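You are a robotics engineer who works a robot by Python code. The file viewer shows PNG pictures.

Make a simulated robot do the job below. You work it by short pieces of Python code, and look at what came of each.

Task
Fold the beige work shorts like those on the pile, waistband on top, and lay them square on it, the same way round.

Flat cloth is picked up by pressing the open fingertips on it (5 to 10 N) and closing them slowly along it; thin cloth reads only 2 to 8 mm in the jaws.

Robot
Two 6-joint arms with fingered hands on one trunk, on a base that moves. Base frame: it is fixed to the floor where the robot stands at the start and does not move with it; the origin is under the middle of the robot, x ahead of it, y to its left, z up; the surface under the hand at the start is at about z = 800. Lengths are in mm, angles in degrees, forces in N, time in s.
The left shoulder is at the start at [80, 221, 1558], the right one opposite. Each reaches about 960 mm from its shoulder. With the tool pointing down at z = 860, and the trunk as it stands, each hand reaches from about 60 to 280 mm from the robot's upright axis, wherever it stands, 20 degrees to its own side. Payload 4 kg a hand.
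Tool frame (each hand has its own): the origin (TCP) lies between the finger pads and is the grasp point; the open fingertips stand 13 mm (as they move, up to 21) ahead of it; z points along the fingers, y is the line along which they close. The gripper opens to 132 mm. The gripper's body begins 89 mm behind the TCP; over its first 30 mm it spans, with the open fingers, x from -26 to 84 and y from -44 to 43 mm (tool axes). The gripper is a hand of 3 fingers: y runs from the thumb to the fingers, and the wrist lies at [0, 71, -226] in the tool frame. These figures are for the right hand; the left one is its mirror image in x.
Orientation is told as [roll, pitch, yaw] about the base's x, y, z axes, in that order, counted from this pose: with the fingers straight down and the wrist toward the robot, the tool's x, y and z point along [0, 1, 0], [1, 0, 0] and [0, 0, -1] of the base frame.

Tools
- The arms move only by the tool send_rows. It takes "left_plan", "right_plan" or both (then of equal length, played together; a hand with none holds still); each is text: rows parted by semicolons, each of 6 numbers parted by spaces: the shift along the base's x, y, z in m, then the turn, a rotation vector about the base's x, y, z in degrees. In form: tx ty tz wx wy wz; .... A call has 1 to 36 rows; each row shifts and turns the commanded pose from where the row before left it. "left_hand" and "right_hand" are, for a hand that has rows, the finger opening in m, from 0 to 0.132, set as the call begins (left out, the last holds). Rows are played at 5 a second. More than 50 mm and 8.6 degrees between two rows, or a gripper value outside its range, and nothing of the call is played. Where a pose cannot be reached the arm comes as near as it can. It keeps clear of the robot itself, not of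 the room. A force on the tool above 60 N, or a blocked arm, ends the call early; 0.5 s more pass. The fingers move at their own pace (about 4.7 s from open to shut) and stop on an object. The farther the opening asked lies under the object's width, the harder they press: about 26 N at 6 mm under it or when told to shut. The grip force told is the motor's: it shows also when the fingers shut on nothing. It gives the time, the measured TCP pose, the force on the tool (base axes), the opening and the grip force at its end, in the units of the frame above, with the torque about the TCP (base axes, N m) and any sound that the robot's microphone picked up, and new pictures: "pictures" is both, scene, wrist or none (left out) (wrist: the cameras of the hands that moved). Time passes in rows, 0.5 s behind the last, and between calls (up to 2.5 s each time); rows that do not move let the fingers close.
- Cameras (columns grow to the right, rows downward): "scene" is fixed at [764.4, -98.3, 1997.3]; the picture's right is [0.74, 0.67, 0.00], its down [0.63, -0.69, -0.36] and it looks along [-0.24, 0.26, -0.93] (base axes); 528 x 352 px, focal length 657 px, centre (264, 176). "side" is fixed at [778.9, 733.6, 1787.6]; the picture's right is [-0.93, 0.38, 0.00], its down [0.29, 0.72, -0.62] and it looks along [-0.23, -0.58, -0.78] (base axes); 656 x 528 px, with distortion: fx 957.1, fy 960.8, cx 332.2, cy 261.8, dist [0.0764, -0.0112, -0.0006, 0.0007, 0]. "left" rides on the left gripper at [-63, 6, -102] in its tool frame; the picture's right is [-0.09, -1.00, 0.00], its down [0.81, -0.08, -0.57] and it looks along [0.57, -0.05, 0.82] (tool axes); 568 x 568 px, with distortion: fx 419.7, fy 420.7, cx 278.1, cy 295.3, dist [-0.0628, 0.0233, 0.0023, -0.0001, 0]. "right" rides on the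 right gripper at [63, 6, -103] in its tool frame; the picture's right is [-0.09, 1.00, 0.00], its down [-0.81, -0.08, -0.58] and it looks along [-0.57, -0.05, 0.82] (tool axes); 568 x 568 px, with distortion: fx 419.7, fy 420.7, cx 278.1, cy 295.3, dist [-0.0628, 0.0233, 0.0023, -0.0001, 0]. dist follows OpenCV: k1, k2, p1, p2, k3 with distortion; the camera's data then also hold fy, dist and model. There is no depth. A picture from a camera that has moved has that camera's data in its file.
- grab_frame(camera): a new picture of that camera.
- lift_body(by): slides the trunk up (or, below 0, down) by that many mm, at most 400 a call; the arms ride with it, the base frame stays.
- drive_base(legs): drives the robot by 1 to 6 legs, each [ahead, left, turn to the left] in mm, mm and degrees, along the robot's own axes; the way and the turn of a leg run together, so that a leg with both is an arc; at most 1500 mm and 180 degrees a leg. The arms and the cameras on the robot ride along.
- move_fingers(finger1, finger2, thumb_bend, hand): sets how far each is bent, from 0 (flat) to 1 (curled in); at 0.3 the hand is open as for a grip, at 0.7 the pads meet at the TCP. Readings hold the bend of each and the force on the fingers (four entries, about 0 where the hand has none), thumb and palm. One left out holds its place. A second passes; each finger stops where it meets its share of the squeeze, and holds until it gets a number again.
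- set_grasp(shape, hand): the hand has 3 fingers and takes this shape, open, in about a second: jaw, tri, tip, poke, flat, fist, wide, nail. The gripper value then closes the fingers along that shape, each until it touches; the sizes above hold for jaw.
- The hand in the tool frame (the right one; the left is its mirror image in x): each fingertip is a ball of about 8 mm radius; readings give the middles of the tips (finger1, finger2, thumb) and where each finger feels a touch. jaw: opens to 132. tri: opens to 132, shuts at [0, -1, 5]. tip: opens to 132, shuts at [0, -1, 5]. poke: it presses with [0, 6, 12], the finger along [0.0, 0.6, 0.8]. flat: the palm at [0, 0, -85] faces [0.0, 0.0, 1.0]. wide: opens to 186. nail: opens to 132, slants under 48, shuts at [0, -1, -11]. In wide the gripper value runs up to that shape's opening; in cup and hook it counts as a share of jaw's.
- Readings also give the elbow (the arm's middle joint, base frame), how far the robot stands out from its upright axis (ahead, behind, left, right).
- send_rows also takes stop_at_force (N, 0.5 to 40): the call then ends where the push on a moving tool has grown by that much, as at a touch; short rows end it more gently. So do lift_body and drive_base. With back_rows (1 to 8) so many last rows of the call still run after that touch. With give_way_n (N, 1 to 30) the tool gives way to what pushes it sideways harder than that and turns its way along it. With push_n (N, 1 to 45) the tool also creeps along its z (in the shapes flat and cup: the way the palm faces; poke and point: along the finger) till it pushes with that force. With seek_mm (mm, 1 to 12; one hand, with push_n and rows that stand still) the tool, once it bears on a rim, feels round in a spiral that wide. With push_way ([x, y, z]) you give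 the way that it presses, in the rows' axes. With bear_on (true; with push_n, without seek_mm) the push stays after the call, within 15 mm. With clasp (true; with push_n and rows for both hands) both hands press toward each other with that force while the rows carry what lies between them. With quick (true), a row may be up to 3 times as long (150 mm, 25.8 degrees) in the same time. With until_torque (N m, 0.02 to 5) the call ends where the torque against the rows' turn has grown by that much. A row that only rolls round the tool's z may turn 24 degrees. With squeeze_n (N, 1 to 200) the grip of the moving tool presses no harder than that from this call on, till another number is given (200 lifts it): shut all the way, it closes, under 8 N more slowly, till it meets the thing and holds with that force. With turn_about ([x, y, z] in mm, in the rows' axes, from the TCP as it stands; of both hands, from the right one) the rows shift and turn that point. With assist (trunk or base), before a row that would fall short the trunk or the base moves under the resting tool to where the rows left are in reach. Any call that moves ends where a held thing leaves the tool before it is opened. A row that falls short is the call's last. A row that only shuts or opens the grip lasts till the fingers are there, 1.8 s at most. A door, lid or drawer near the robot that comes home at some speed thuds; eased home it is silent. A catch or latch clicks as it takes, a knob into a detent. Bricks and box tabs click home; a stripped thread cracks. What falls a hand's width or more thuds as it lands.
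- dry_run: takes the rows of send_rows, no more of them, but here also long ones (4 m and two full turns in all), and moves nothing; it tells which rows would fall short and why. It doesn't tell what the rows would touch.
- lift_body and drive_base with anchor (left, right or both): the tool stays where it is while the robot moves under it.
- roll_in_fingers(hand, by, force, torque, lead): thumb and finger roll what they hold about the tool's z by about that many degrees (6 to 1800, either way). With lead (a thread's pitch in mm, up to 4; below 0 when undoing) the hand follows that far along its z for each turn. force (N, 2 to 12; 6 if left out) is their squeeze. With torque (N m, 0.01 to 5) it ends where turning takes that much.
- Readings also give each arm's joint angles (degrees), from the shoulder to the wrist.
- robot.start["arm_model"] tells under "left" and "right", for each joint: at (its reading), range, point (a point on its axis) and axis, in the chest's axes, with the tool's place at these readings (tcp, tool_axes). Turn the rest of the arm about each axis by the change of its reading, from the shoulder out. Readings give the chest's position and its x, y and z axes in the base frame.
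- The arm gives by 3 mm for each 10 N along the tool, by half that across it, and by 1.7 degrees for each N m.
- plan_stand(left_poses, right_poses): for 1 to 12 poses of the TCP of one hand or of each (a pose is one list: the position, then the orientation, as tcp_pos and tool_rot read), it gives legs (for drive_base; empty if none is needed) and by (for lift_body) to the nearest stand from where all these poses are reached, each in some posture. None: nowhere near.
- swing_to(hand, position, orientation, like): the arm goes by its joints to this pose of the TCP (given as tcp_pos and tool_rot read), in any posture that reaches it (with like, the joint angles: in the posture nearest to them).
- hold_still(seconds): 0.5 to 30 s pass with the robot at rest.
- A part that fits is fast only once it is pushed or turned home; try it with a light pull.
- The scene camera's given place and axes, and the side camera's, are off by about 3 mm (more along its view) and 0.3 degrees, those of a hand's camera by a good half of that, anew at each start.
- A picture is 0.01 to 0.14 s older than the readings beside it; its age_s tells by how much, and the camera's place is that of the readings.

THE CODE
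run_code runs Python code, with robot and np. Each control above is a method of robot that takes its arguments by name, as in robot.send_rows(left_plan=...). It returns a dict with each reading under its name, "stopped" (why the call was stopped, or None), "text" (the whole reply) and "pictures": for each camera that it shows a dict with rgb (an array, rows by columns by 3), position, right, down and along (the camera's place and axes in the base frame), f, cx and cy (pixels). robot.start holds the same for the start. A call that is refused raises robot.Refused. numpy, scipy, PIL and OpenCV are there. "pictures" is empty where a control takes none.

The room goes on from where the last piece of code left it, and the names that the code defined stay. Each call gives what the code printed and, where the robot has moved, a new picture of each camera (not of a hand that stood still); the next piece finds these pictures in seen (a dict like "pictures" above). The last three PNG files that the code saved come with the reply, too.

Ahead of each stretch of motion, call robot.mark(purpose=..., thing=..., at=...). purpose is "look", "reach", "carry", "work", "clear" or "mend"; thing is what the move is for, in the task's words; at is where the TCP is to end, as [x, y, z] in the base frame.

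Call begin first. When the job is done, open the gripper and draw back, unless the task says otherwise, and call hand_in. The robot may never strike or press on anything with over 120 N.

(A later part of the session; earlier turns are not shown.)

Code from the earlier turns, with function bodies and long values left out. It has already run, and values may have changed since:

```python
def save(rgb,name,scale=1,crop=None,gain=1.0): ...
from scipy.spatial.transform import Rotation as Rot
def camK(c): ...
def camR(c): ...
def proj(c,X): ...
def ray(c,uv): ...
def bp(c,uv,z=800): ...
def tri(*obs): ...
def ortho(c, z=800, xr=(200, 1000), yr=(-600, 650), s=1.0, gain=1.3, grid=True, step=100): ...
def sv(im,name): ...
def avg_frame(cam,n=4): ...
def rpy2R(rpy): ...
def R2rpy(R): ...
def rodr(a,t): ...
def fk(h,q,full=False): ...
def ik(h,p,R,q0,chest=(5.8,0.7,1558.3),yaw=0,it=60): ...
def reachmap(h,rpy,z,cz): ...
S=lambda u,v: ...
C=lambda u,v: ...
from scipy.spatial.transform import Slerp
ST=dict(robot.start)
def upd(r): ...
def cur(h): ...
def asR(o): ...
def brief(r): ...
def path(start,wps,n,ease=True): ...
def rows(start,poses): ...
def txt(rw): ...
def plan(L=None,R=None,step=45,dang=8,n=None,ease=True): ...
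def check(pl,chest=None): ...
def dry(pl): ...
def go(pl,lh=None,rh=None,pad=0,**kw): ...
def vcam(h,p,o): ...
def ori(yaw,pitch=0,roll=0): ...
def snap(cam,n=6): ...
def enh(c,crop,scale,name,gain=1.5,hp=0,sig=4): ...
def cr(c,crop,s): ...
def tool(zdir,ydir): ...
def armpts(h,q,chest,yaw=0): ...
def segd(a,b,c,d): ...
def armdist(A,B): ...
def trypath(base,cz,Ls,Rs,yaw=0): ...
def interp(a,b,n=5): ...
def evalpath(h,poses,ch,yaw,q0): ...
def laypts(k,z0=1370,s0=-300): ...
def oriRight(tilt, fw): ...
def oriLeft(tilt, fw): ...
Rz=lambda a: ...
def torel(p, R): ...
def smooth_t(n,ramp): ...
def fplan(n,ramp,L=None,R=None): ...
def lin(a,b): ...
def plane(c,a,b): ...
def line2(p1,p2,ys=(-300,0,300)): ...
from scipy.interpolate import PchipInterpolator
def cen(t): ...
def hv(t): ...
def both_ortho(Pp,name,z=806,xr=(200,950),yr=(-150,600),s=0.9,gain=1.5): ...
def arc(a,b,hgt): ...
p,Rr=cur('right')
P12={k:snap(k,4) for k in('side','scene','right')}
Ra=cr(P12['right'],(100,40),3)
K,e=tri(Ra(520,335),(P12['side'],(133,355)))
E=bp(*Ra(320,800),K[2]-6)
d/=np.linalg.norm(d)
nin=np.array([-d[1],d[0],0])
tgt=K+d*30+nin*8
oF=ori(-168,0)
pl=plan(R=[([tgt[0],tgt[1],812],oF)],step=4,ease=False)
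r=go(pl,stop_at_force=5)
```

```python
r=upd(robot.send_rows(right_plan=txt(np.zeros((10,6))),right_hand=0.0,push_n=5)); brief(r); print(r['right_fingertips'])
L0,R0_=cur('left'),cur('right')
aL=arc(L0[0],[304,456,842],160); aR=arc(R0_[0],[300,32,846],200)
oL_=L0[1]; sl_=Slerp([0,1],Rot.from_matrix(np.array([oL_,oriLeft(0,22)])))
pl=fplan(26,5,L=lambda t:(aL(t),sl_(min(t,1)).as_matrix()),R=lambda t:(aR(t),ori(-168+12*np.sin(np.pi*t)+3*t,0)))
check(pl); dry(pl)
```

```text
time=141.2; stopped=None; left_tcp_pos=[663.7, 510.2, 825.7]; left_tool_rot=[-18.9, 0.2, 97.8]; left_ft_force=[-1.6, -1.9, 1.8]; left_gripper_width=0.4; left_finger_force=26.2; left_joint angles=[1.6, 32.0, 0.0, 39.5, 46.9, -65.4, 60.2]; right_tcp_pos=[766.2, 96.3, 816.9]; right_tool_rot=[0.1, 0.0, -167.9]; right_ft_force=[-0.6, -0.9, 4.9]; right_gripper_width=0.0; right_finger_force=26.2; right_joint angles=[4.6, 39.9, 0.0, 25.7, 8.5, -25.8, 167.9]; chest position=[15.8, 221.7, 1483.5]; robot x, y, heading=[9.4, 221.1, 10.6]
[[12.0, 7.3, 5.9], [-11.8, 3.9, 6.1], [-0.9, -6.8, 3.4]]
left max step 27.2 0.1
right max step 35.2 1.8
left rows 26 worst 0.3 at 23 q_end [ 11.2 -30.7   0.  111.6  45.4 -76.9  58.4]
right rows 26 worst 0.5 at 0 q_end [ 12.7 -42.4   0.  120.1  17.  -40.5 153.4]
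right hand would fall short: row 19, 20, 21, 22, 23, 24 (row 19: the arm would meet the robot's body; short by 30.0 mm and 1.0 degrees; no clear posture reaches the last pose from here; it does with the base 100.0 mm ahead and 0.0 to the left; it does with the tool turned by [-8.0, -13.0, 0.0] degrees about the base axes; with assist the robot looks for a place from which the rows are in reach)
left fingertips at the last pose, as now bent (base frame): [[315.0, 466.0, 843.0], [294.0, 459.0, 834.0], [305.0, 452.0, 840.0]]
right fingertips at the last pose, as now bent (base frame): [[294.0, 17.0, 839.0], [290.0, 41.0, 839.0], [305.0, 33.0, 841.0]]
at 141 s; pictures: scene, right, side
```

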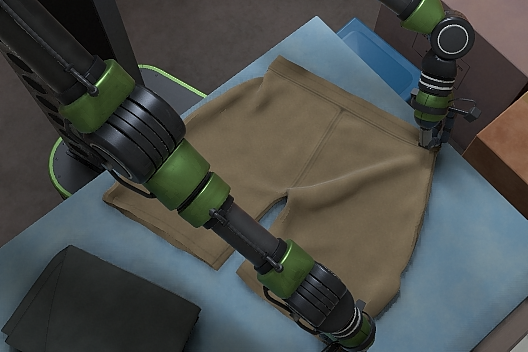

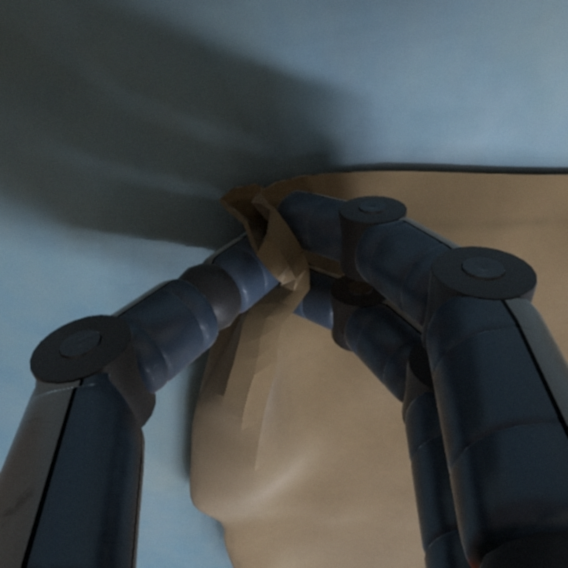

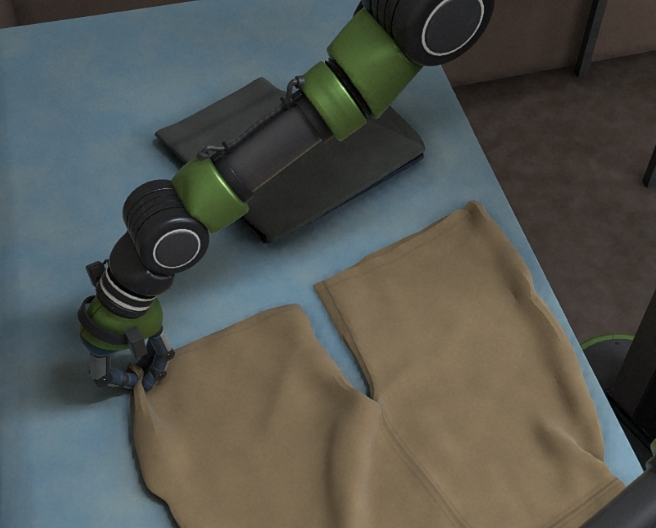

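```python
pl=fplan(26,5,L=lambda t:(aL(t),sl_(min(t,1)).as_matrix()),R=lambda t:(aR(t),ori(-168+12*np.sin(np.pi*t)+6*t,22*min(1,t*1.35)**2)))
check(pl)
d=robot.dry_run(**{h+'_plan':txt(v[1]) for h,v in pl.items()}); print(d['text'])
if 'would fall short' not in d['text']:
    robot.mark(purpose='work',thing='beige work shorts: fold one leg onto the other',at=[300,32,846])
    r=go(pl,pad=1); print(r['left_fingertips'],r['right_fingertips'])
    P13={k:snap(k,4) for k in('side','scene')}
    sv(np.hstack([ortho(P13[k],z=822,xr=(180,700),yr=(-60,560),s=1.05,gain=1.6) for k in('scene','side')]),'c.png')
```

```text
left max step 27.2 0.1
right max step 35.2 2.8
left rows 26 worst 0.3 at 23 q_end [ 11.2 -30.7   0.  111.6  45.4 -76.9  58.4]
right rows 26 worst 0.5 at 0 q_end [ 12.7 -28.8   0.  115.6  12.7 -71.3 159.6]
right hand would fall short: row 22, 23, 24 (row 22: the arm would meet the robot's body; short by 28.0 mm and 1.0 degrees; the last pose is in reach with the trunk moved by 50.0 mm; with assist the robot looks for a place from which the rows are in reach)
left fingertips at the last pose, as now bent (base frame): [[315.0, 466.0, 843.0], [294.0, 459.0, 834.0], [305.0, 452.0, 840.0]]
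right fingertips at the last pose, as now bent (base frame): [[292.0, 17.0, 840.0], [288.0, 41.0, 842.0], [303.0, 33.0, 838.0]]
at 141 s; pictures: scene, side
```

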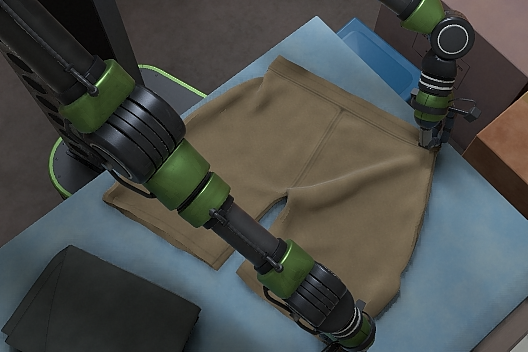

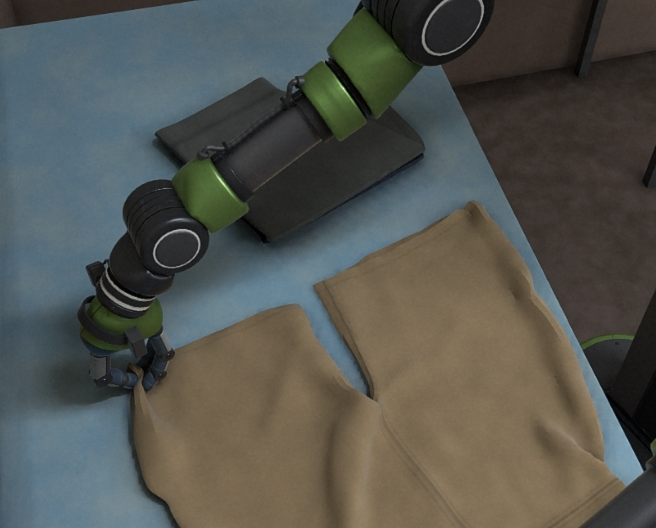

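```python
done=False
for ye,pe,re_ in [(-158,22,-8),(-155,22,-12),(-155,28,-10),(-150,30,-14)]:
    fR=lambda t:(aR(t),ori(-168+12*np.sin(np.pi*t)+(ye+168)*t,pe*min(1,t*1.35)**2,re_*min(1,t*1.35)**2))
    pl=fplan(26,5,L=lambda t:(aL(t),sl_(min(t,1)).as_matrix()),R=fR); check(pl)
    d=robot.dry_run(**{h+'_plan':txt(v[1]) for h,v in pl.items()}); print(ye,pe,re_,d['text'][:200])
    if 'would fall short' not in d['text']: done=True; break
if done:
    robot.mark(purpose='work',thing='beige work shorts: fold one leg onto the other',at=[300,32,846])
    r=go(pl,pad=1); print(r['left_fingertips'],r['right_fingertips'])
    P13={k:snap(k,4) for k in('side','scene')}
    sv(np.hstack([ortho(P13[k],z=822,xr=(180,700),yr=(-60,560),s=1.05,gain=1.6) for k in('scene','side')]),'c.png')
```

```text
left max step 27.2 0.1
right max step 35.2 3.0
left rows 26 worst 0.3 at 23 q_end [ 11.2 -30.7   0.  111.6  45.4 -76.9  58.4]
right rows 26 worst 0.5 at 0 q_end [  4.3 -28.4   0.  115.5   4.8 -71.3 164.9]
-158 22 -8 every row is in reach
left fingertips at the last pose, as now bent (base frame): [[315.0, 466.0, 843.0], [294.0, 459.0, 834.0], [305.0, 452.0, 840.0]]
right fingertips at the last pose, as now bent (
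time=148.0; stopped=None; left_tcp_pos=[303.6, 455.9, 842.4]; left_tool_rot=[-22.0, -0.1, 97.3]; left_ft_force=[-1.0, -1.9, 2.2]; left_gripper_width=0.4; left_finger_force=25.9; left_joint angles=[10.1, -30.7, 0.0, 111.9, 45.4, -76.5, 58.9]; right_tcp_pos=[298.9, 30.9, 844.7]; right_tool_rot=[-0.9, -23.3, -159.3]; right_ft_force=[0.2, 0.7, 1.6]; right_gripper_width=0.0; right_finger_force=25.9; right_joint angles=[5.8, -28.9, 0.0, 115.7, 5.4, -71.0, 163.9]; chest position=[12.0, 220.8, 1483.5]; robot x, y, heading=[9.4, 221.1, 10.6]
[[-11.5, 9.0, 4.7], [12.1, 5.1, 4.0], [-0.4, -4.3, 2.4]] [[12.0, 7.3, 5.9], [-11.8, 3.9, 6.1], [0.0, -6.4, 4.1]]
at 148 s; pictures: scene, right, left, side, c.png
```

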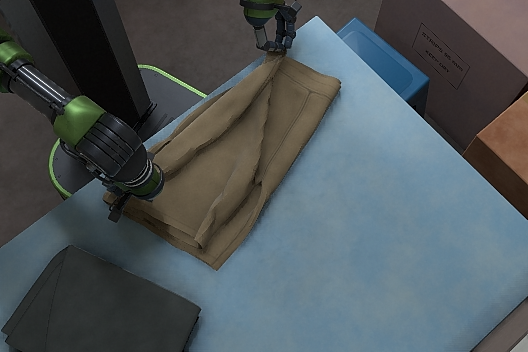

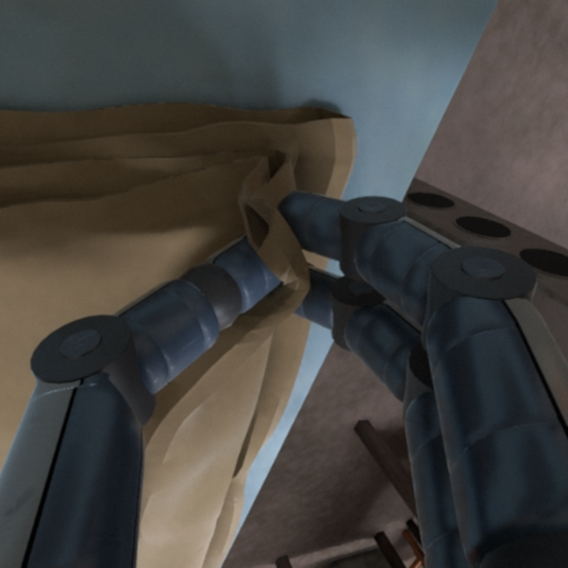

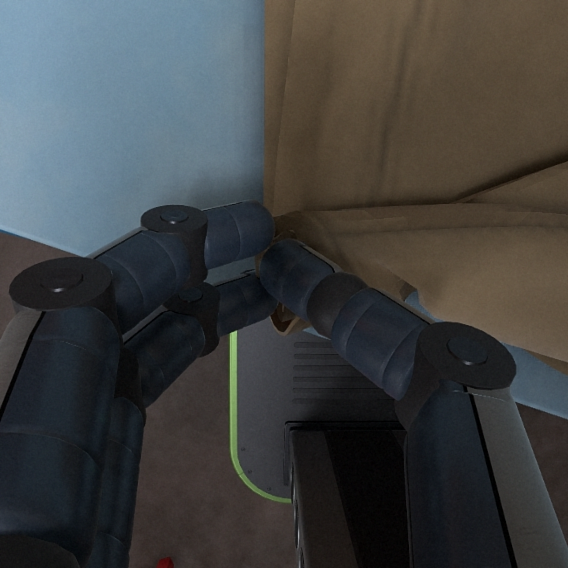

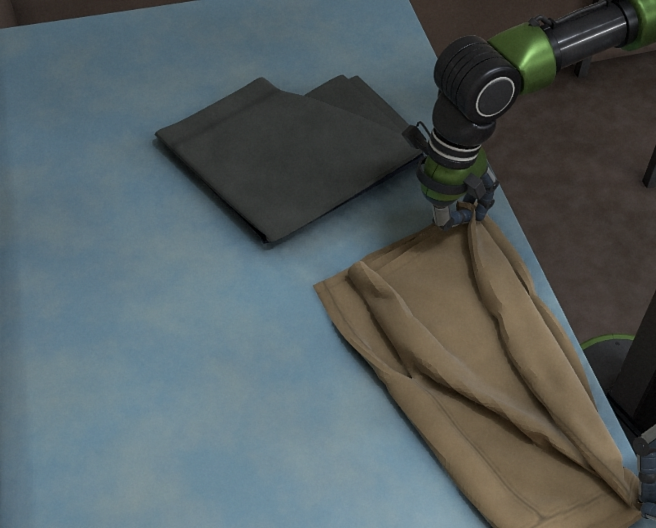

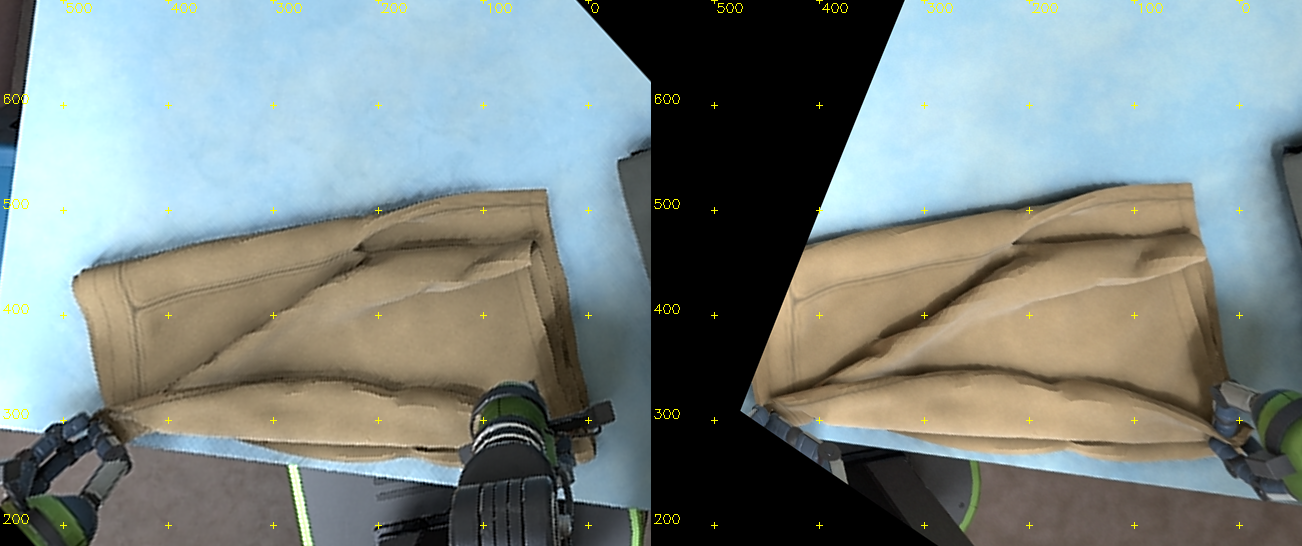

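```python
P13={k:snap(k,10) for k in('side','scene','left','right')}
enh(P13['side'],(300,190,656,528),3.7,'a.png',1.6,hp=3)
enh(P13['scene'],(95,30,355,285),5,'b.png',1.7,hp=2,sig=3)
enh(P13['left'],(230,0,568,420),3,'c.png',2.2,hp=3)
```

```text
at 148 s; pictures: a.png, b.png, c.png
```

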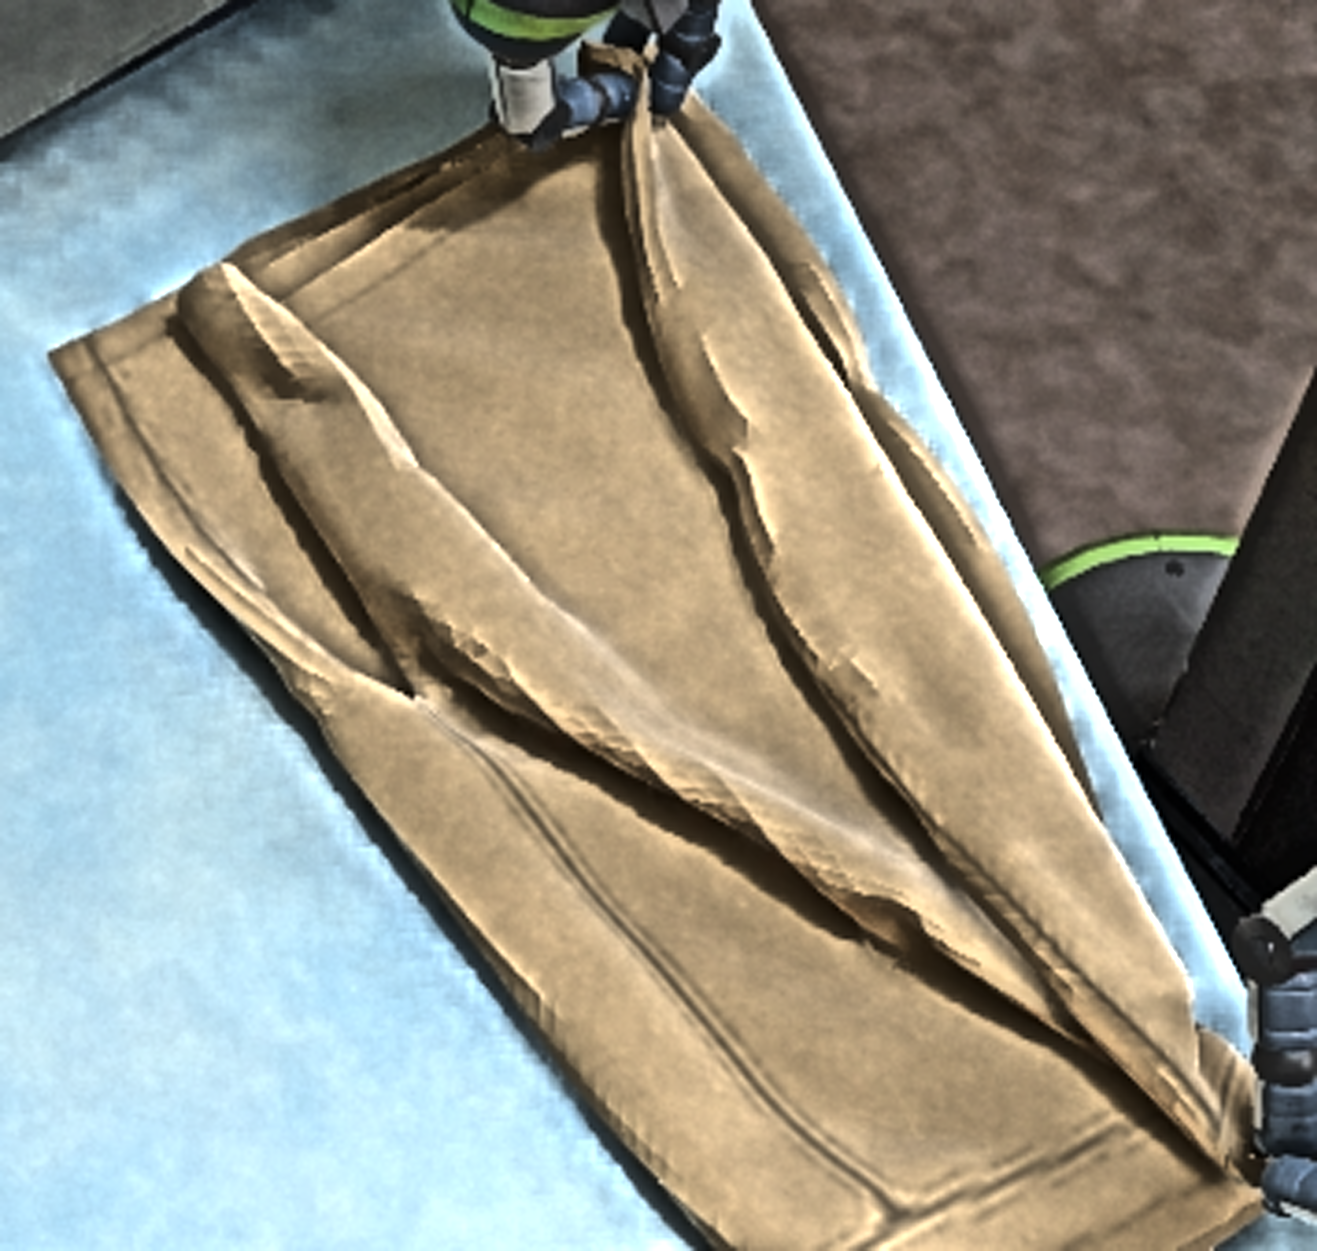

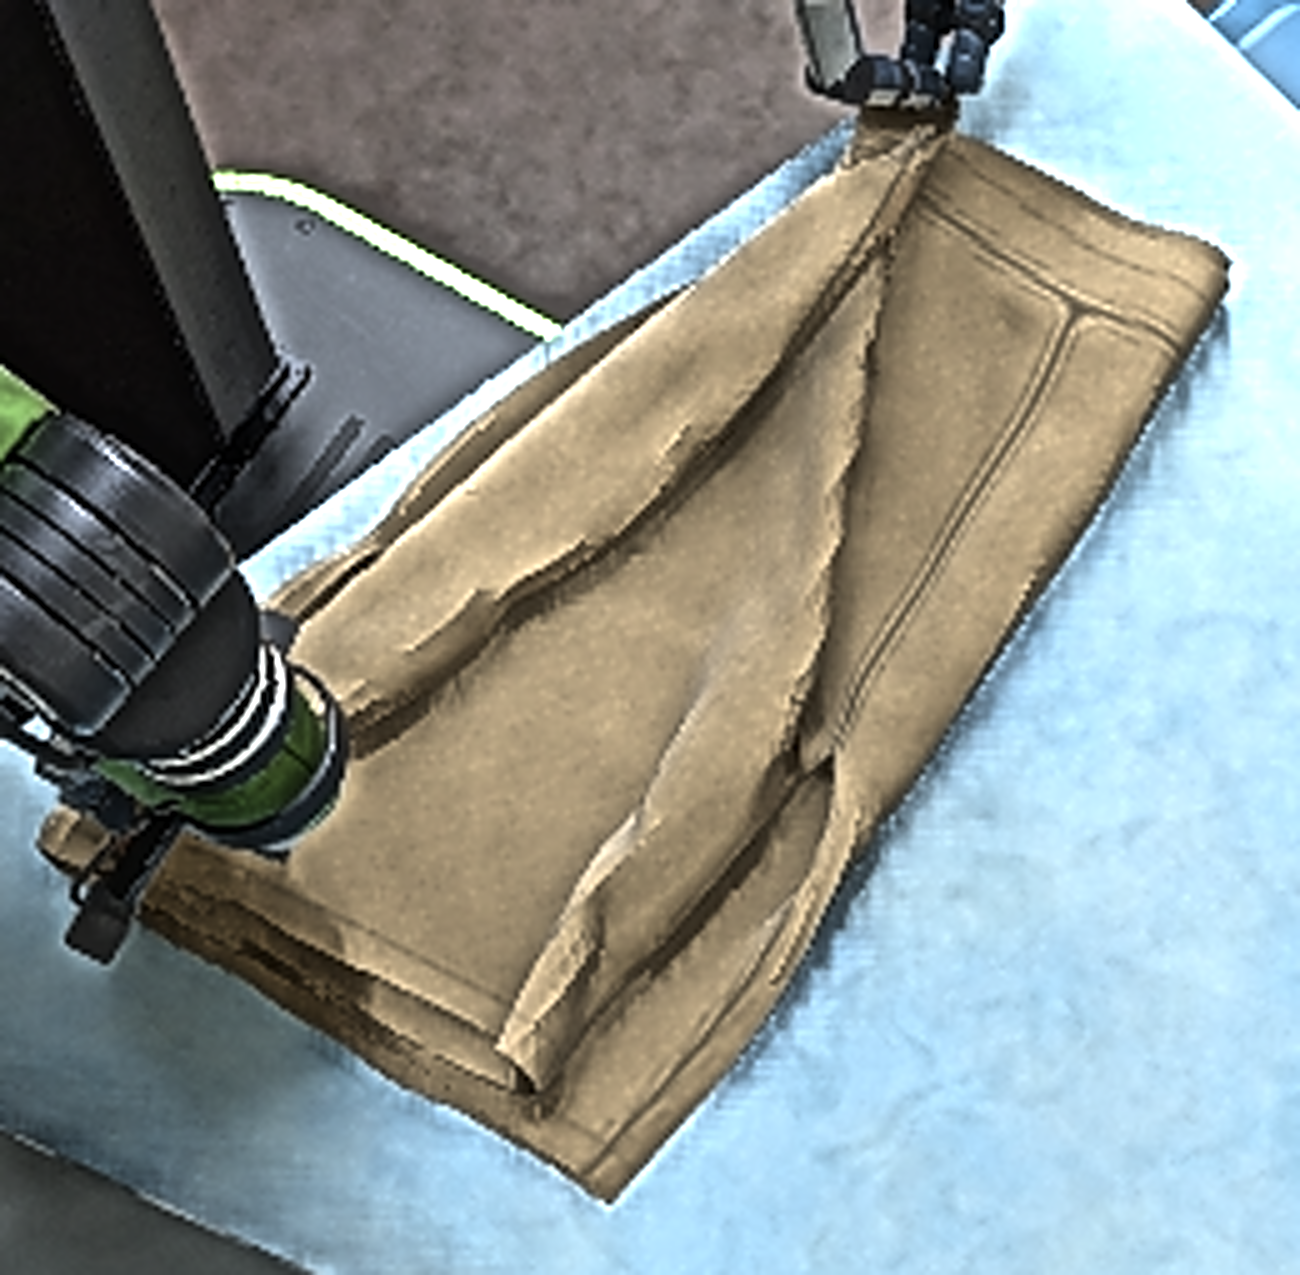

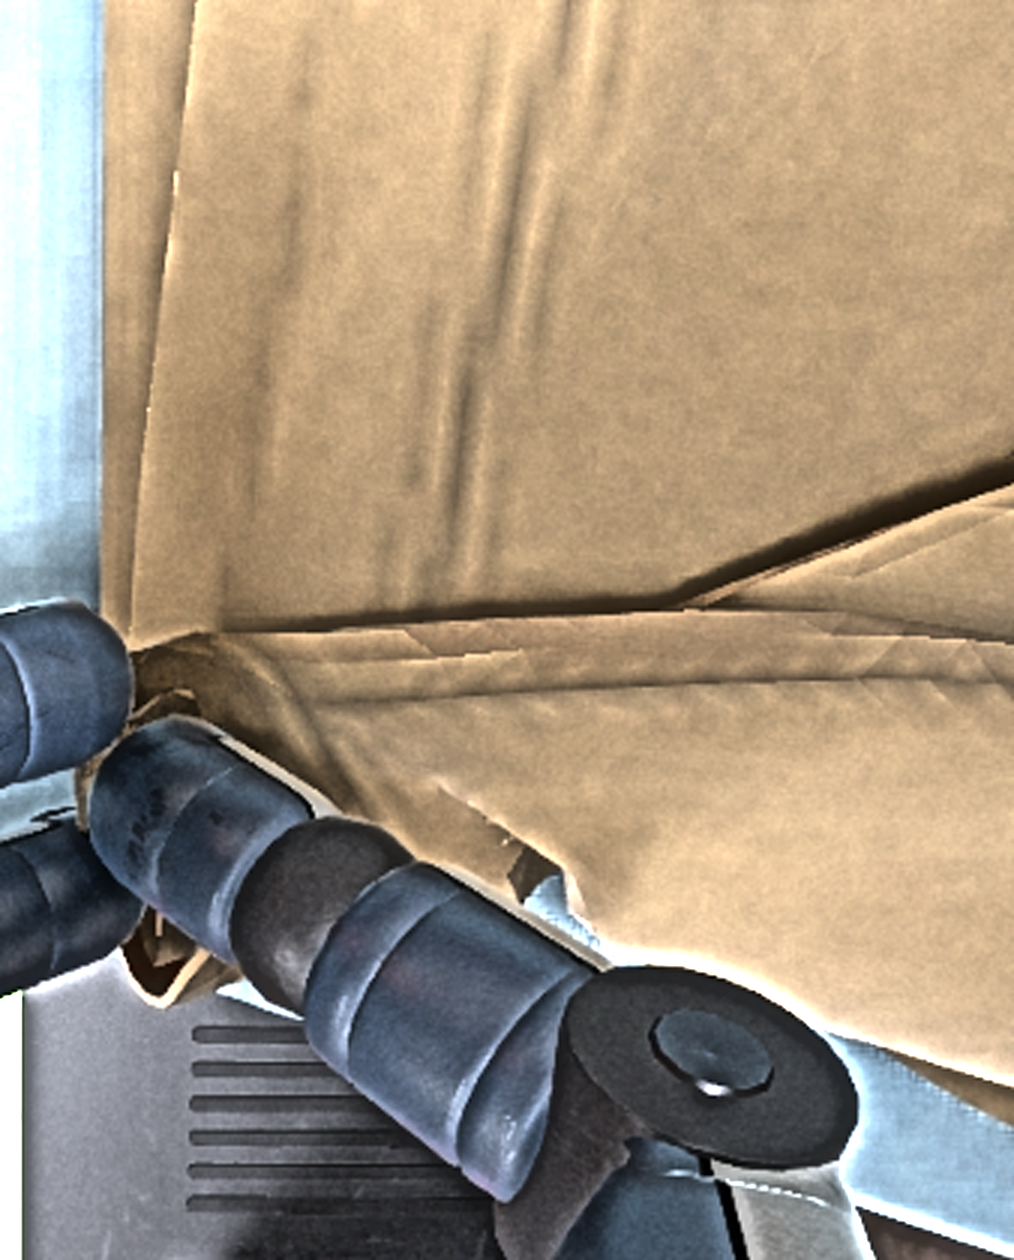

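```python
robot.mark(purpose='mend',thing='top half of the shorts: pleat and overshoot',at=[590,80,1038])
L0,R0_=cur('left'),cur('right')
oLt=ori(50,-35); oRt=ori(-158,0)
pl=plan(L=[([345,462,915],ori(85,-26)),([430,476,975],ori(65,-31)),([512,488,985],oLt)],R=[([350,42,950],ori(-157,18,-5)),([470,62,1030],ori(-156,8,-2)),([590,80,1038],oRt)],step=32); check(pl)
d=robot.dry_run(**{h+'_plan':txt(v[1]) for h,v in pl.items()}); print(d['text'][:300])
print([round(np.linalg.norm(a[0]-b[0])) for a,b in zip(pl['left'][0],pl['right'][0])])
if 'would fall short' not in d['text']:
    r=go(pl,pad=1); print(r['left_fingertips'],r['right_fingertips'])
    P14={k:snap(k,3) for k in('side','scene')}
    enh(P14['side'],(180,60,656,528),2.7,'a.png',1.6,hp=2)
    enh(P14['scene'],(95,20,400,310),4.2,'b.png',1.9,hp=1,sig=3)
```

```text
left rows 15 worst 0.3 at 0 q_end [   3.3    2.     0.   108.5   32.1 -108.8   38. ]
right rows 15 worst 0.1 at 14 q_end [  5.1   7.8   0.  113.5  10.7 -82.8 165.7]
every row is in reach
left fingertips at the last pose, as now bent (base frame): [[527.0, 487.0, 990.0], [510.0, 499.0, 978.0], [511.0, 484.0, 982.0]]
right fingertips at the last pose, as now bent (base frame): [[587.0, 66.0, 1032.0], [580.0, 90.0, 1032.0], [595.0, 82.0, 1034.0]]
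[425, 424, 423, 422, 421, 421, 420, 420, 420, 419, 419, 419, 419, 419, 419]
time=152.8; stopped=None; left_tcp_pos=[511.3, 487.7, 984.5]; left_tool_rot=[-28.3, -21.4, 55.3]; left_ft_force=[-0.5, -1.8, 0.6]; left_gripper_width=0.4; left_finger_force=26.2; left_joint angles=[2.9, 1.3, 0.0, 109.6, 32.4, -109.1, 38.1]; right_tcp_pos=[589.3, 79.8, 1037.7]; right_tool_rot=[0.0, 0.1, -158.3]; right_ft_force=[-0.6, -0.1, -0.2]; right_gripper_width=0.0; right_finger_force=25.4; right_joint angles=[5.9, 6.5, 0.0, 115.5, 10.7, -83.1, 165.7]; chest position=[14.7, 221.3, 1483.5]; robot x, y, heading=[9.4, 221.1, 10.6]
[[-11.5, 9.0, 4.7], [12.1, 5.1, 4.0], [-0.4, -4.3, 2.4]] [[12.0, 7.3, 5.9], [-11.8, 3.9, 6.1], [0.0, -6.4, 4.1]]
at 153 s; pictures: scene, right, left, side, a.png, b.png
```

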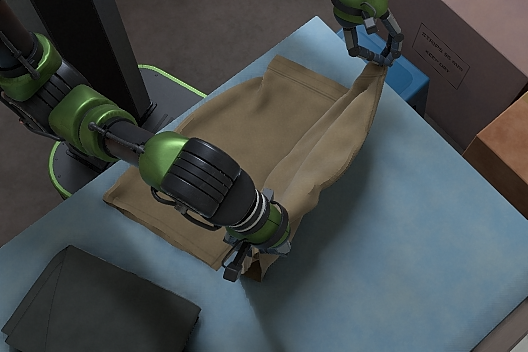

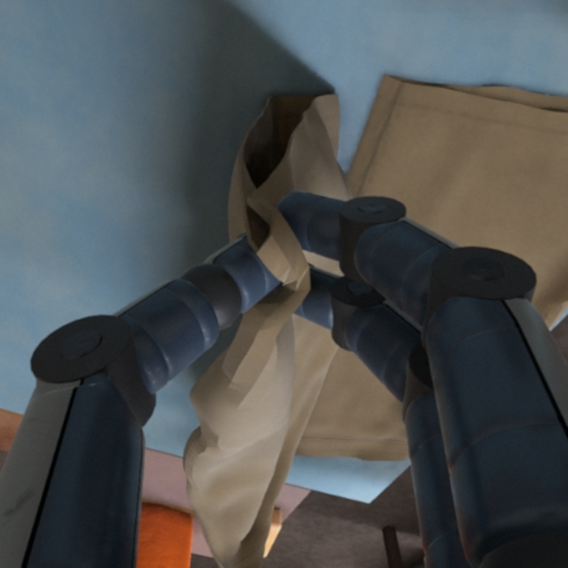

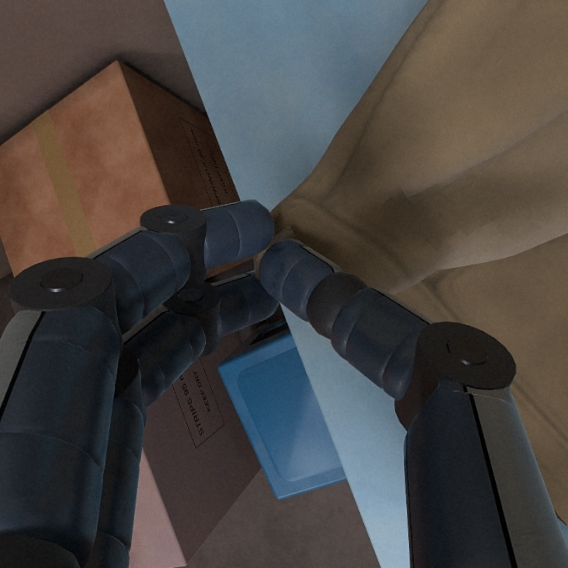

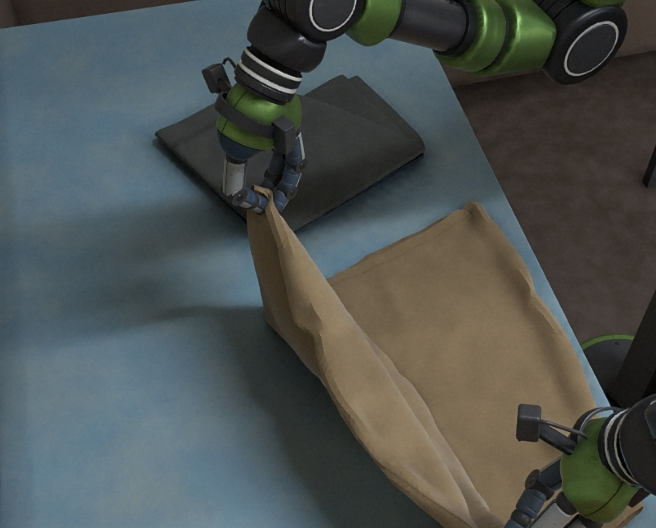

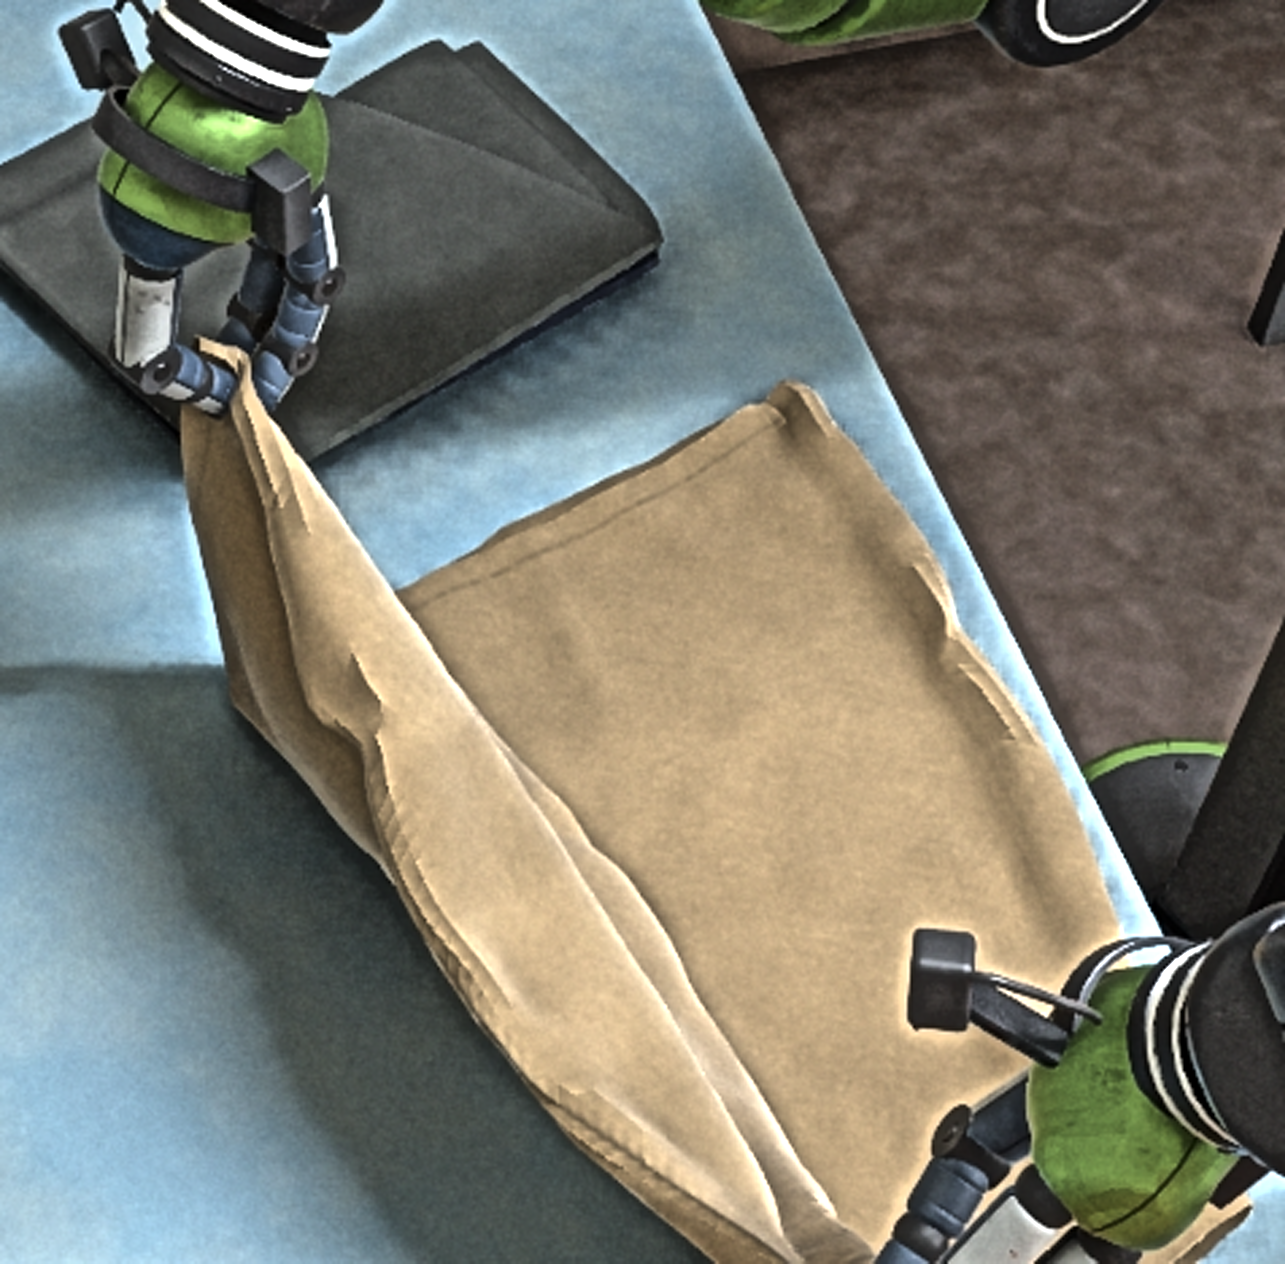

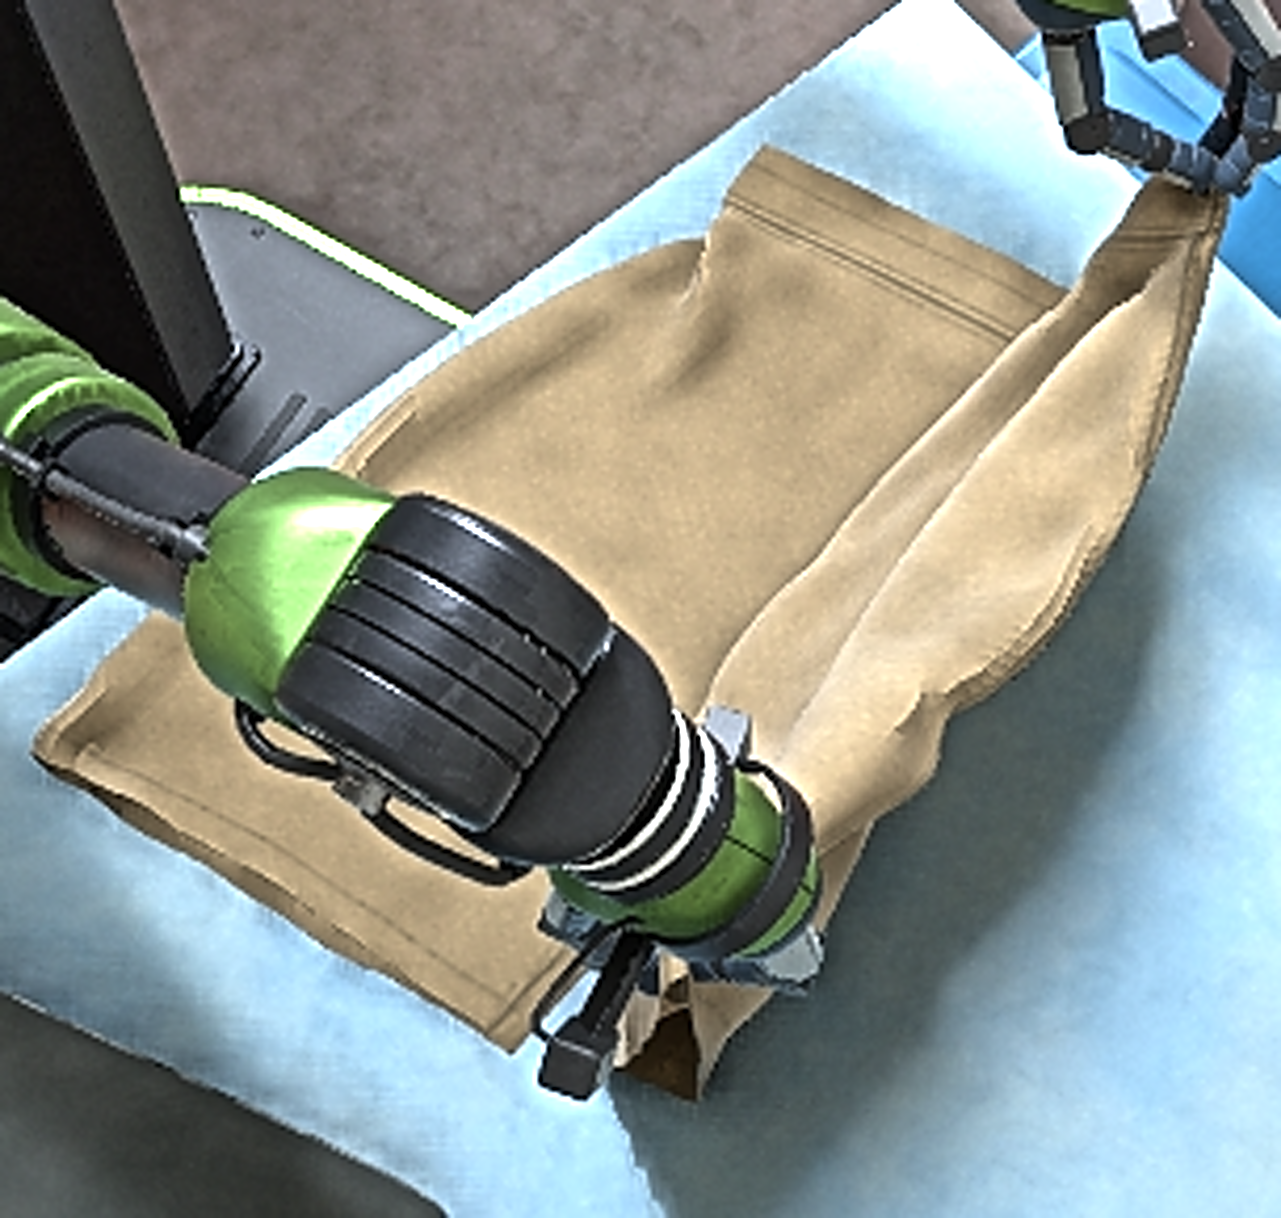

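```python
print(cur('left')[0],cur('right')[0],ST['robot x, y, heading'])
P14={k:snap(k,6) for k in('side','scene','right','left')}
enh(P14['right'],(150,50,450,350),4,'a.png',2.2,hp=2)
sv(np.hstack([ortho(P14[k],z=812,xr=(200,700),yr=(-60,560),s=1.05,gain=1.6) for k in('scene','side')]),'b.png')
Cq=cr(P14['scene'],(95,20),4.2); Sq=cr(P14['side'],(180,60),2.7)
print('hem bottom far',tri((P14['right'],(270,97)),Cq(697,1100)))
print('hem bottom near',tri((P14['right'],(335,95)),Cq(617,1067)))
print('near inner corner',tri((P14['right'],(385,74)),Cq(513,1053)))
for n,uv in [('B',(765,145)),('near outer hem',(33,755)),('notch',(703,238))]:
    c,p=Cq(*uv); print(n,bp(c,p,812))
```

```text
[511.3 487.7 984.5] [ 589.3   79.8 1037.7] [9.4, 221.1, 10.6]
hem bottom far (array([597.6,  71.8, 848.6]), [6.47810080254506, 2.238343988127322])
hem bottom near (array([ 607. ,   23.5, 1121.3]), [87.20463777969991, 2.7692177155933972])
near inner corner (array([529.6,  35.7, 850.7]), [5.9916846274022335, 2.085251906734052])
B [293.7 455.8 812. ]
near outer hem [262.4  -5.7 812. ]
notch [306.4 396.4 812. ]
at 153 s; pictures: a.png, b.png
```

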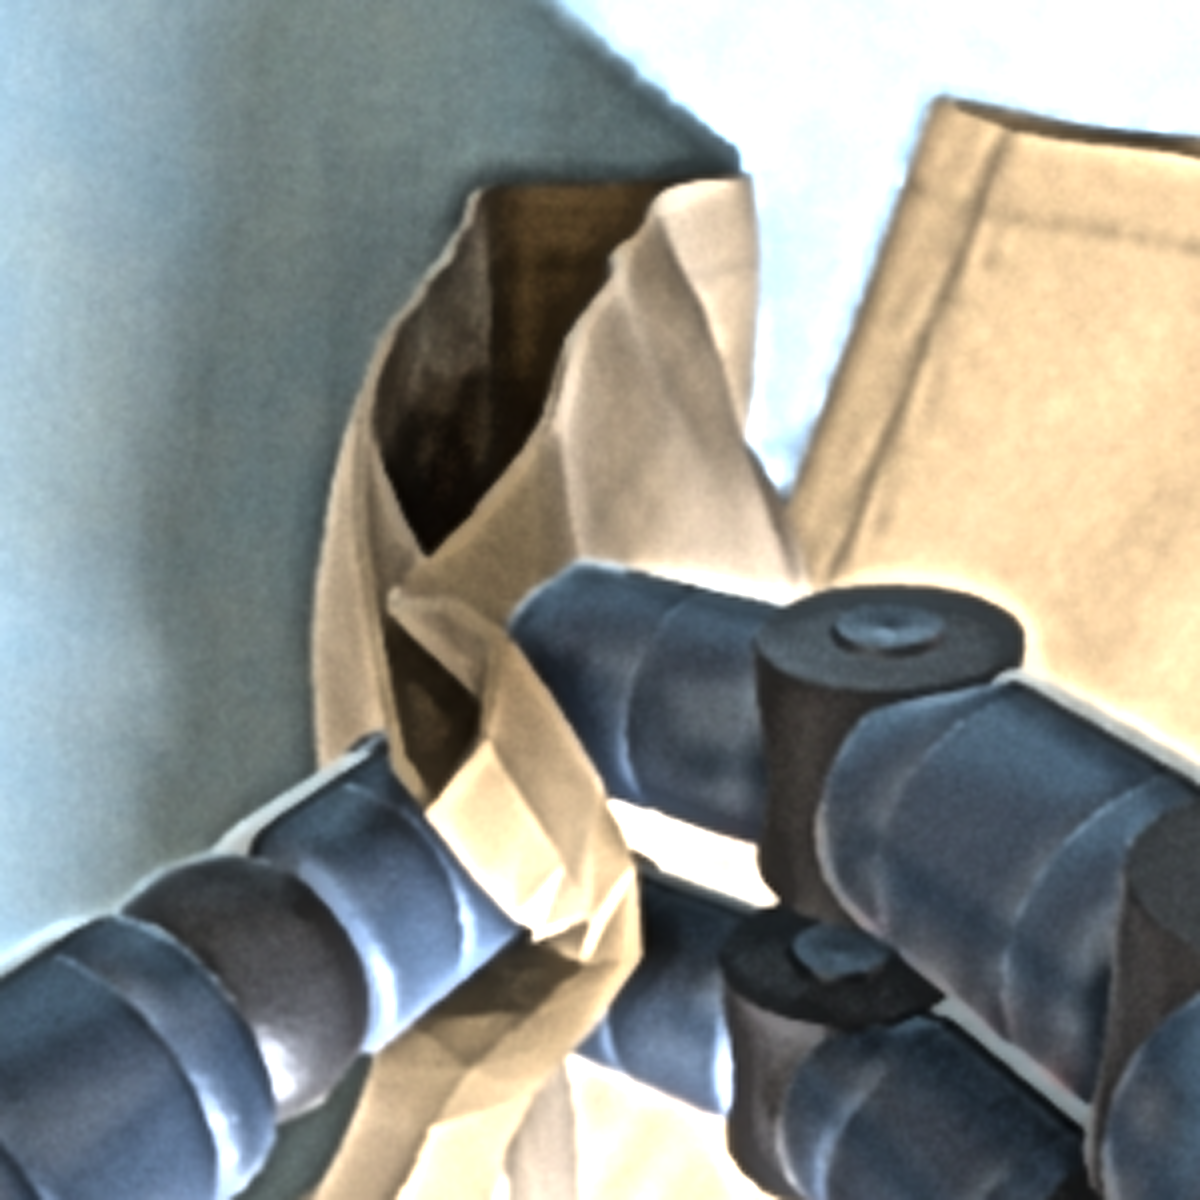

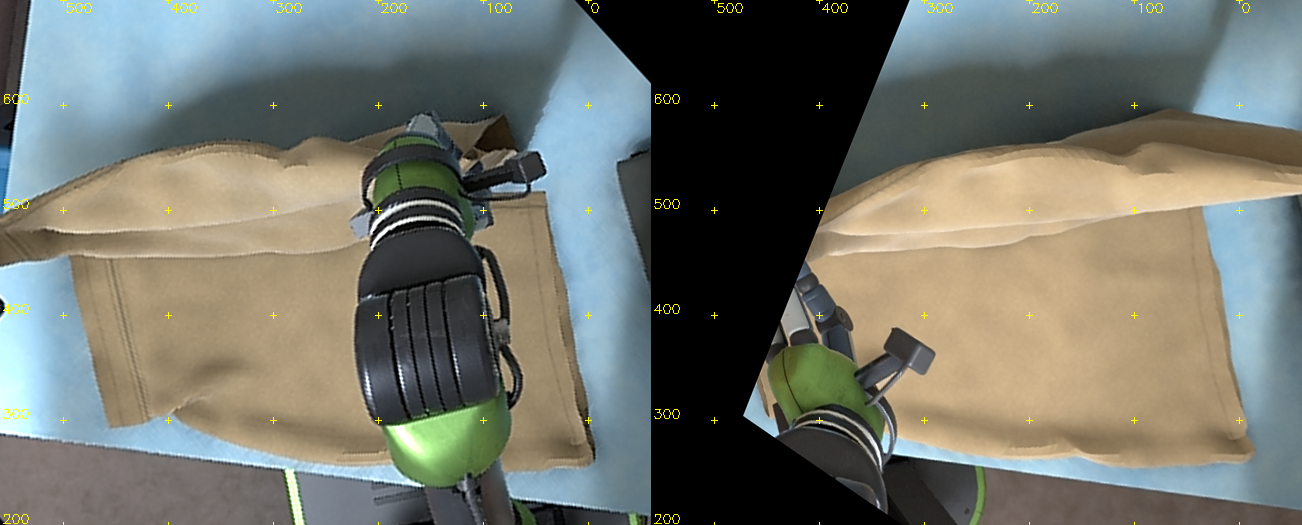

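```python
robot.mark(purpose='work',thing='beige work shorts: fold one leg onto the other',at=[318,34,850])
WL=[([478,487,995],ori(40,-40)),([430,478,968],ori(12,-45)),([385,470,925],ori(-25,-38)),([345,464,872],ori(-60,-22)),([328,461,846],ori(-76,-12))]
WR=[([540,68,1084],ori(-157,0)),([470,56,1042],ori(-156,4,-1)),([405,45,978],ori(-156,12,-4)),([345,37,895],ori(-157,18,-7)),([318,33,852],ori(-158,18,-8))]
def keyed(h,W,ts):
    ps=np.array([cur(h)[0]]+[w[0] for w in W],float); f=PchipInterpolator(ts,ps)
    s=Slerp(ts,Rot.from_matrix(np.array([cur(h)[1]]+[asR(w[1]) for w in W])))
    return lambda t:(f(min(t,1)),s(min(t,1)).as_matrix())
ts=[0,0.2,0.42,0.64,0.87,1]
pl=fplan(26,4,L=keyed('left',WL,ts),R=keyed('right',WR,ts)); check(pl)
print([round(np.linalg.norm(a[0]-b[0])) for a,b in zip(pl['left'][0],pl['right'][0])])
d=robot.dry_run(**{h+'_plan':txt(v[1]) for h,v in pl.items()}); print(d['text'][:600])
```

```text
left max step 13.6 7.7
right max step 20.8 1.8
left rows 26 worst 0.5 at 6 q_end [-23.8 -18.9   0.  107.3 -37.7 -96.8 -60.2]
right rows 26 worst 0.3 at 11 q_end [  4.  -28.1   0.  116.5   4.5 -68.7 164.5]
[419, 420, 423, 426, 430, 432, 433, 433, 433, 431, 430, 430, 430, 429, 429, 429, 428, 428, 428, 428, 428, 428, 428, 428, 428, 428]
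every row is in reach
left fingertips at the last pose, as now bent (base frame): [[320.0, 449.0, 840.0], [342.0, 459.0, 845.0], [328.0, 465.0, 844.0]]
right fingertips at the last pose, as now bent (base frame): [[314.0, 19.0, 849.0], [308.0, 42.0, 848.0], [322.0, 35.0, 846.0]]
at 153 s; pictures: scene, side
```

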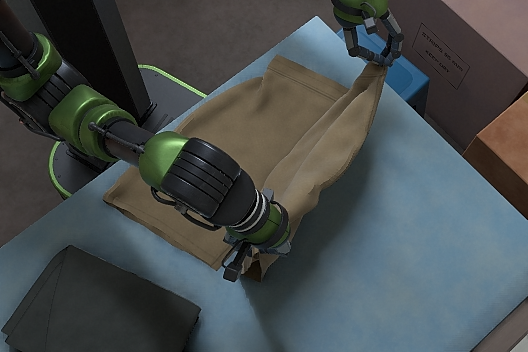

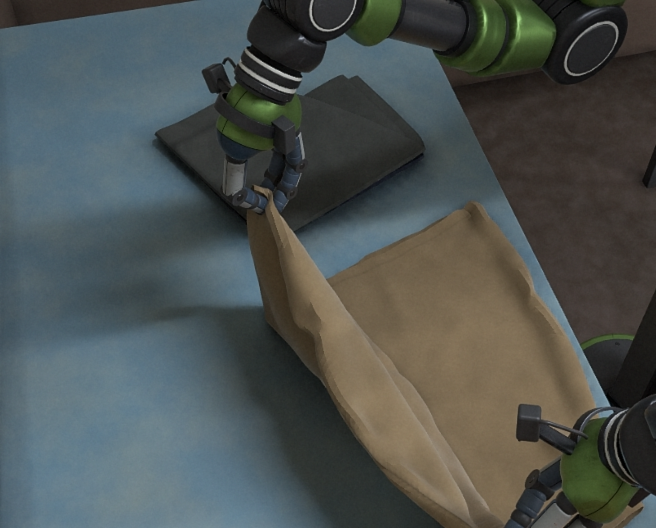

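```python
pl=plan(L=[WL[0]],R=[WR[0]],step=18); r=go(pl,pad=1)
P15={k:snap(k,3) for k in('side','scene','right')}
enh(P15['side'],(180,60,656,528),2.6,'a.png',1.6,hp=2)
enh(P15['scene'],(95,20,400,310),4,'b.png',1.9,hp=1,sig=3)
```

```text
time=154.3; stopped=None; left_tcp_pos=[478.7, 486.6, 995.4]; left_tool_rot=[-28.2, -29.5, 47.7]; left_ft_force=[-0.6, -1.9, 0.4]; left_gripper_width=0.4; left_finger_force=25.9; left_joint angles=[2.7, -5.2, 0.0, 118.0, 27.0, -109.5, 27.7]; right_tcp_pos=[540.5, 68.6, 1084.2]; right_tool_rot=[0.3, -0.2, -157.0]; right_ft_force=[0.0, 0.5, -0.7]; right_gripper_width=0.0; right_finger_force=26.2; right_joint angles=[7.1, 3.6, 0.0, 128.1, 12.0, -93.3, 165.6]; chest position=[14.5, 221.3, 1483.5]; robot x, y, heading=[9.4, 221.1, 10.6]
at 155 s; pictures: scene, right, left, side, a.png, b.png
```

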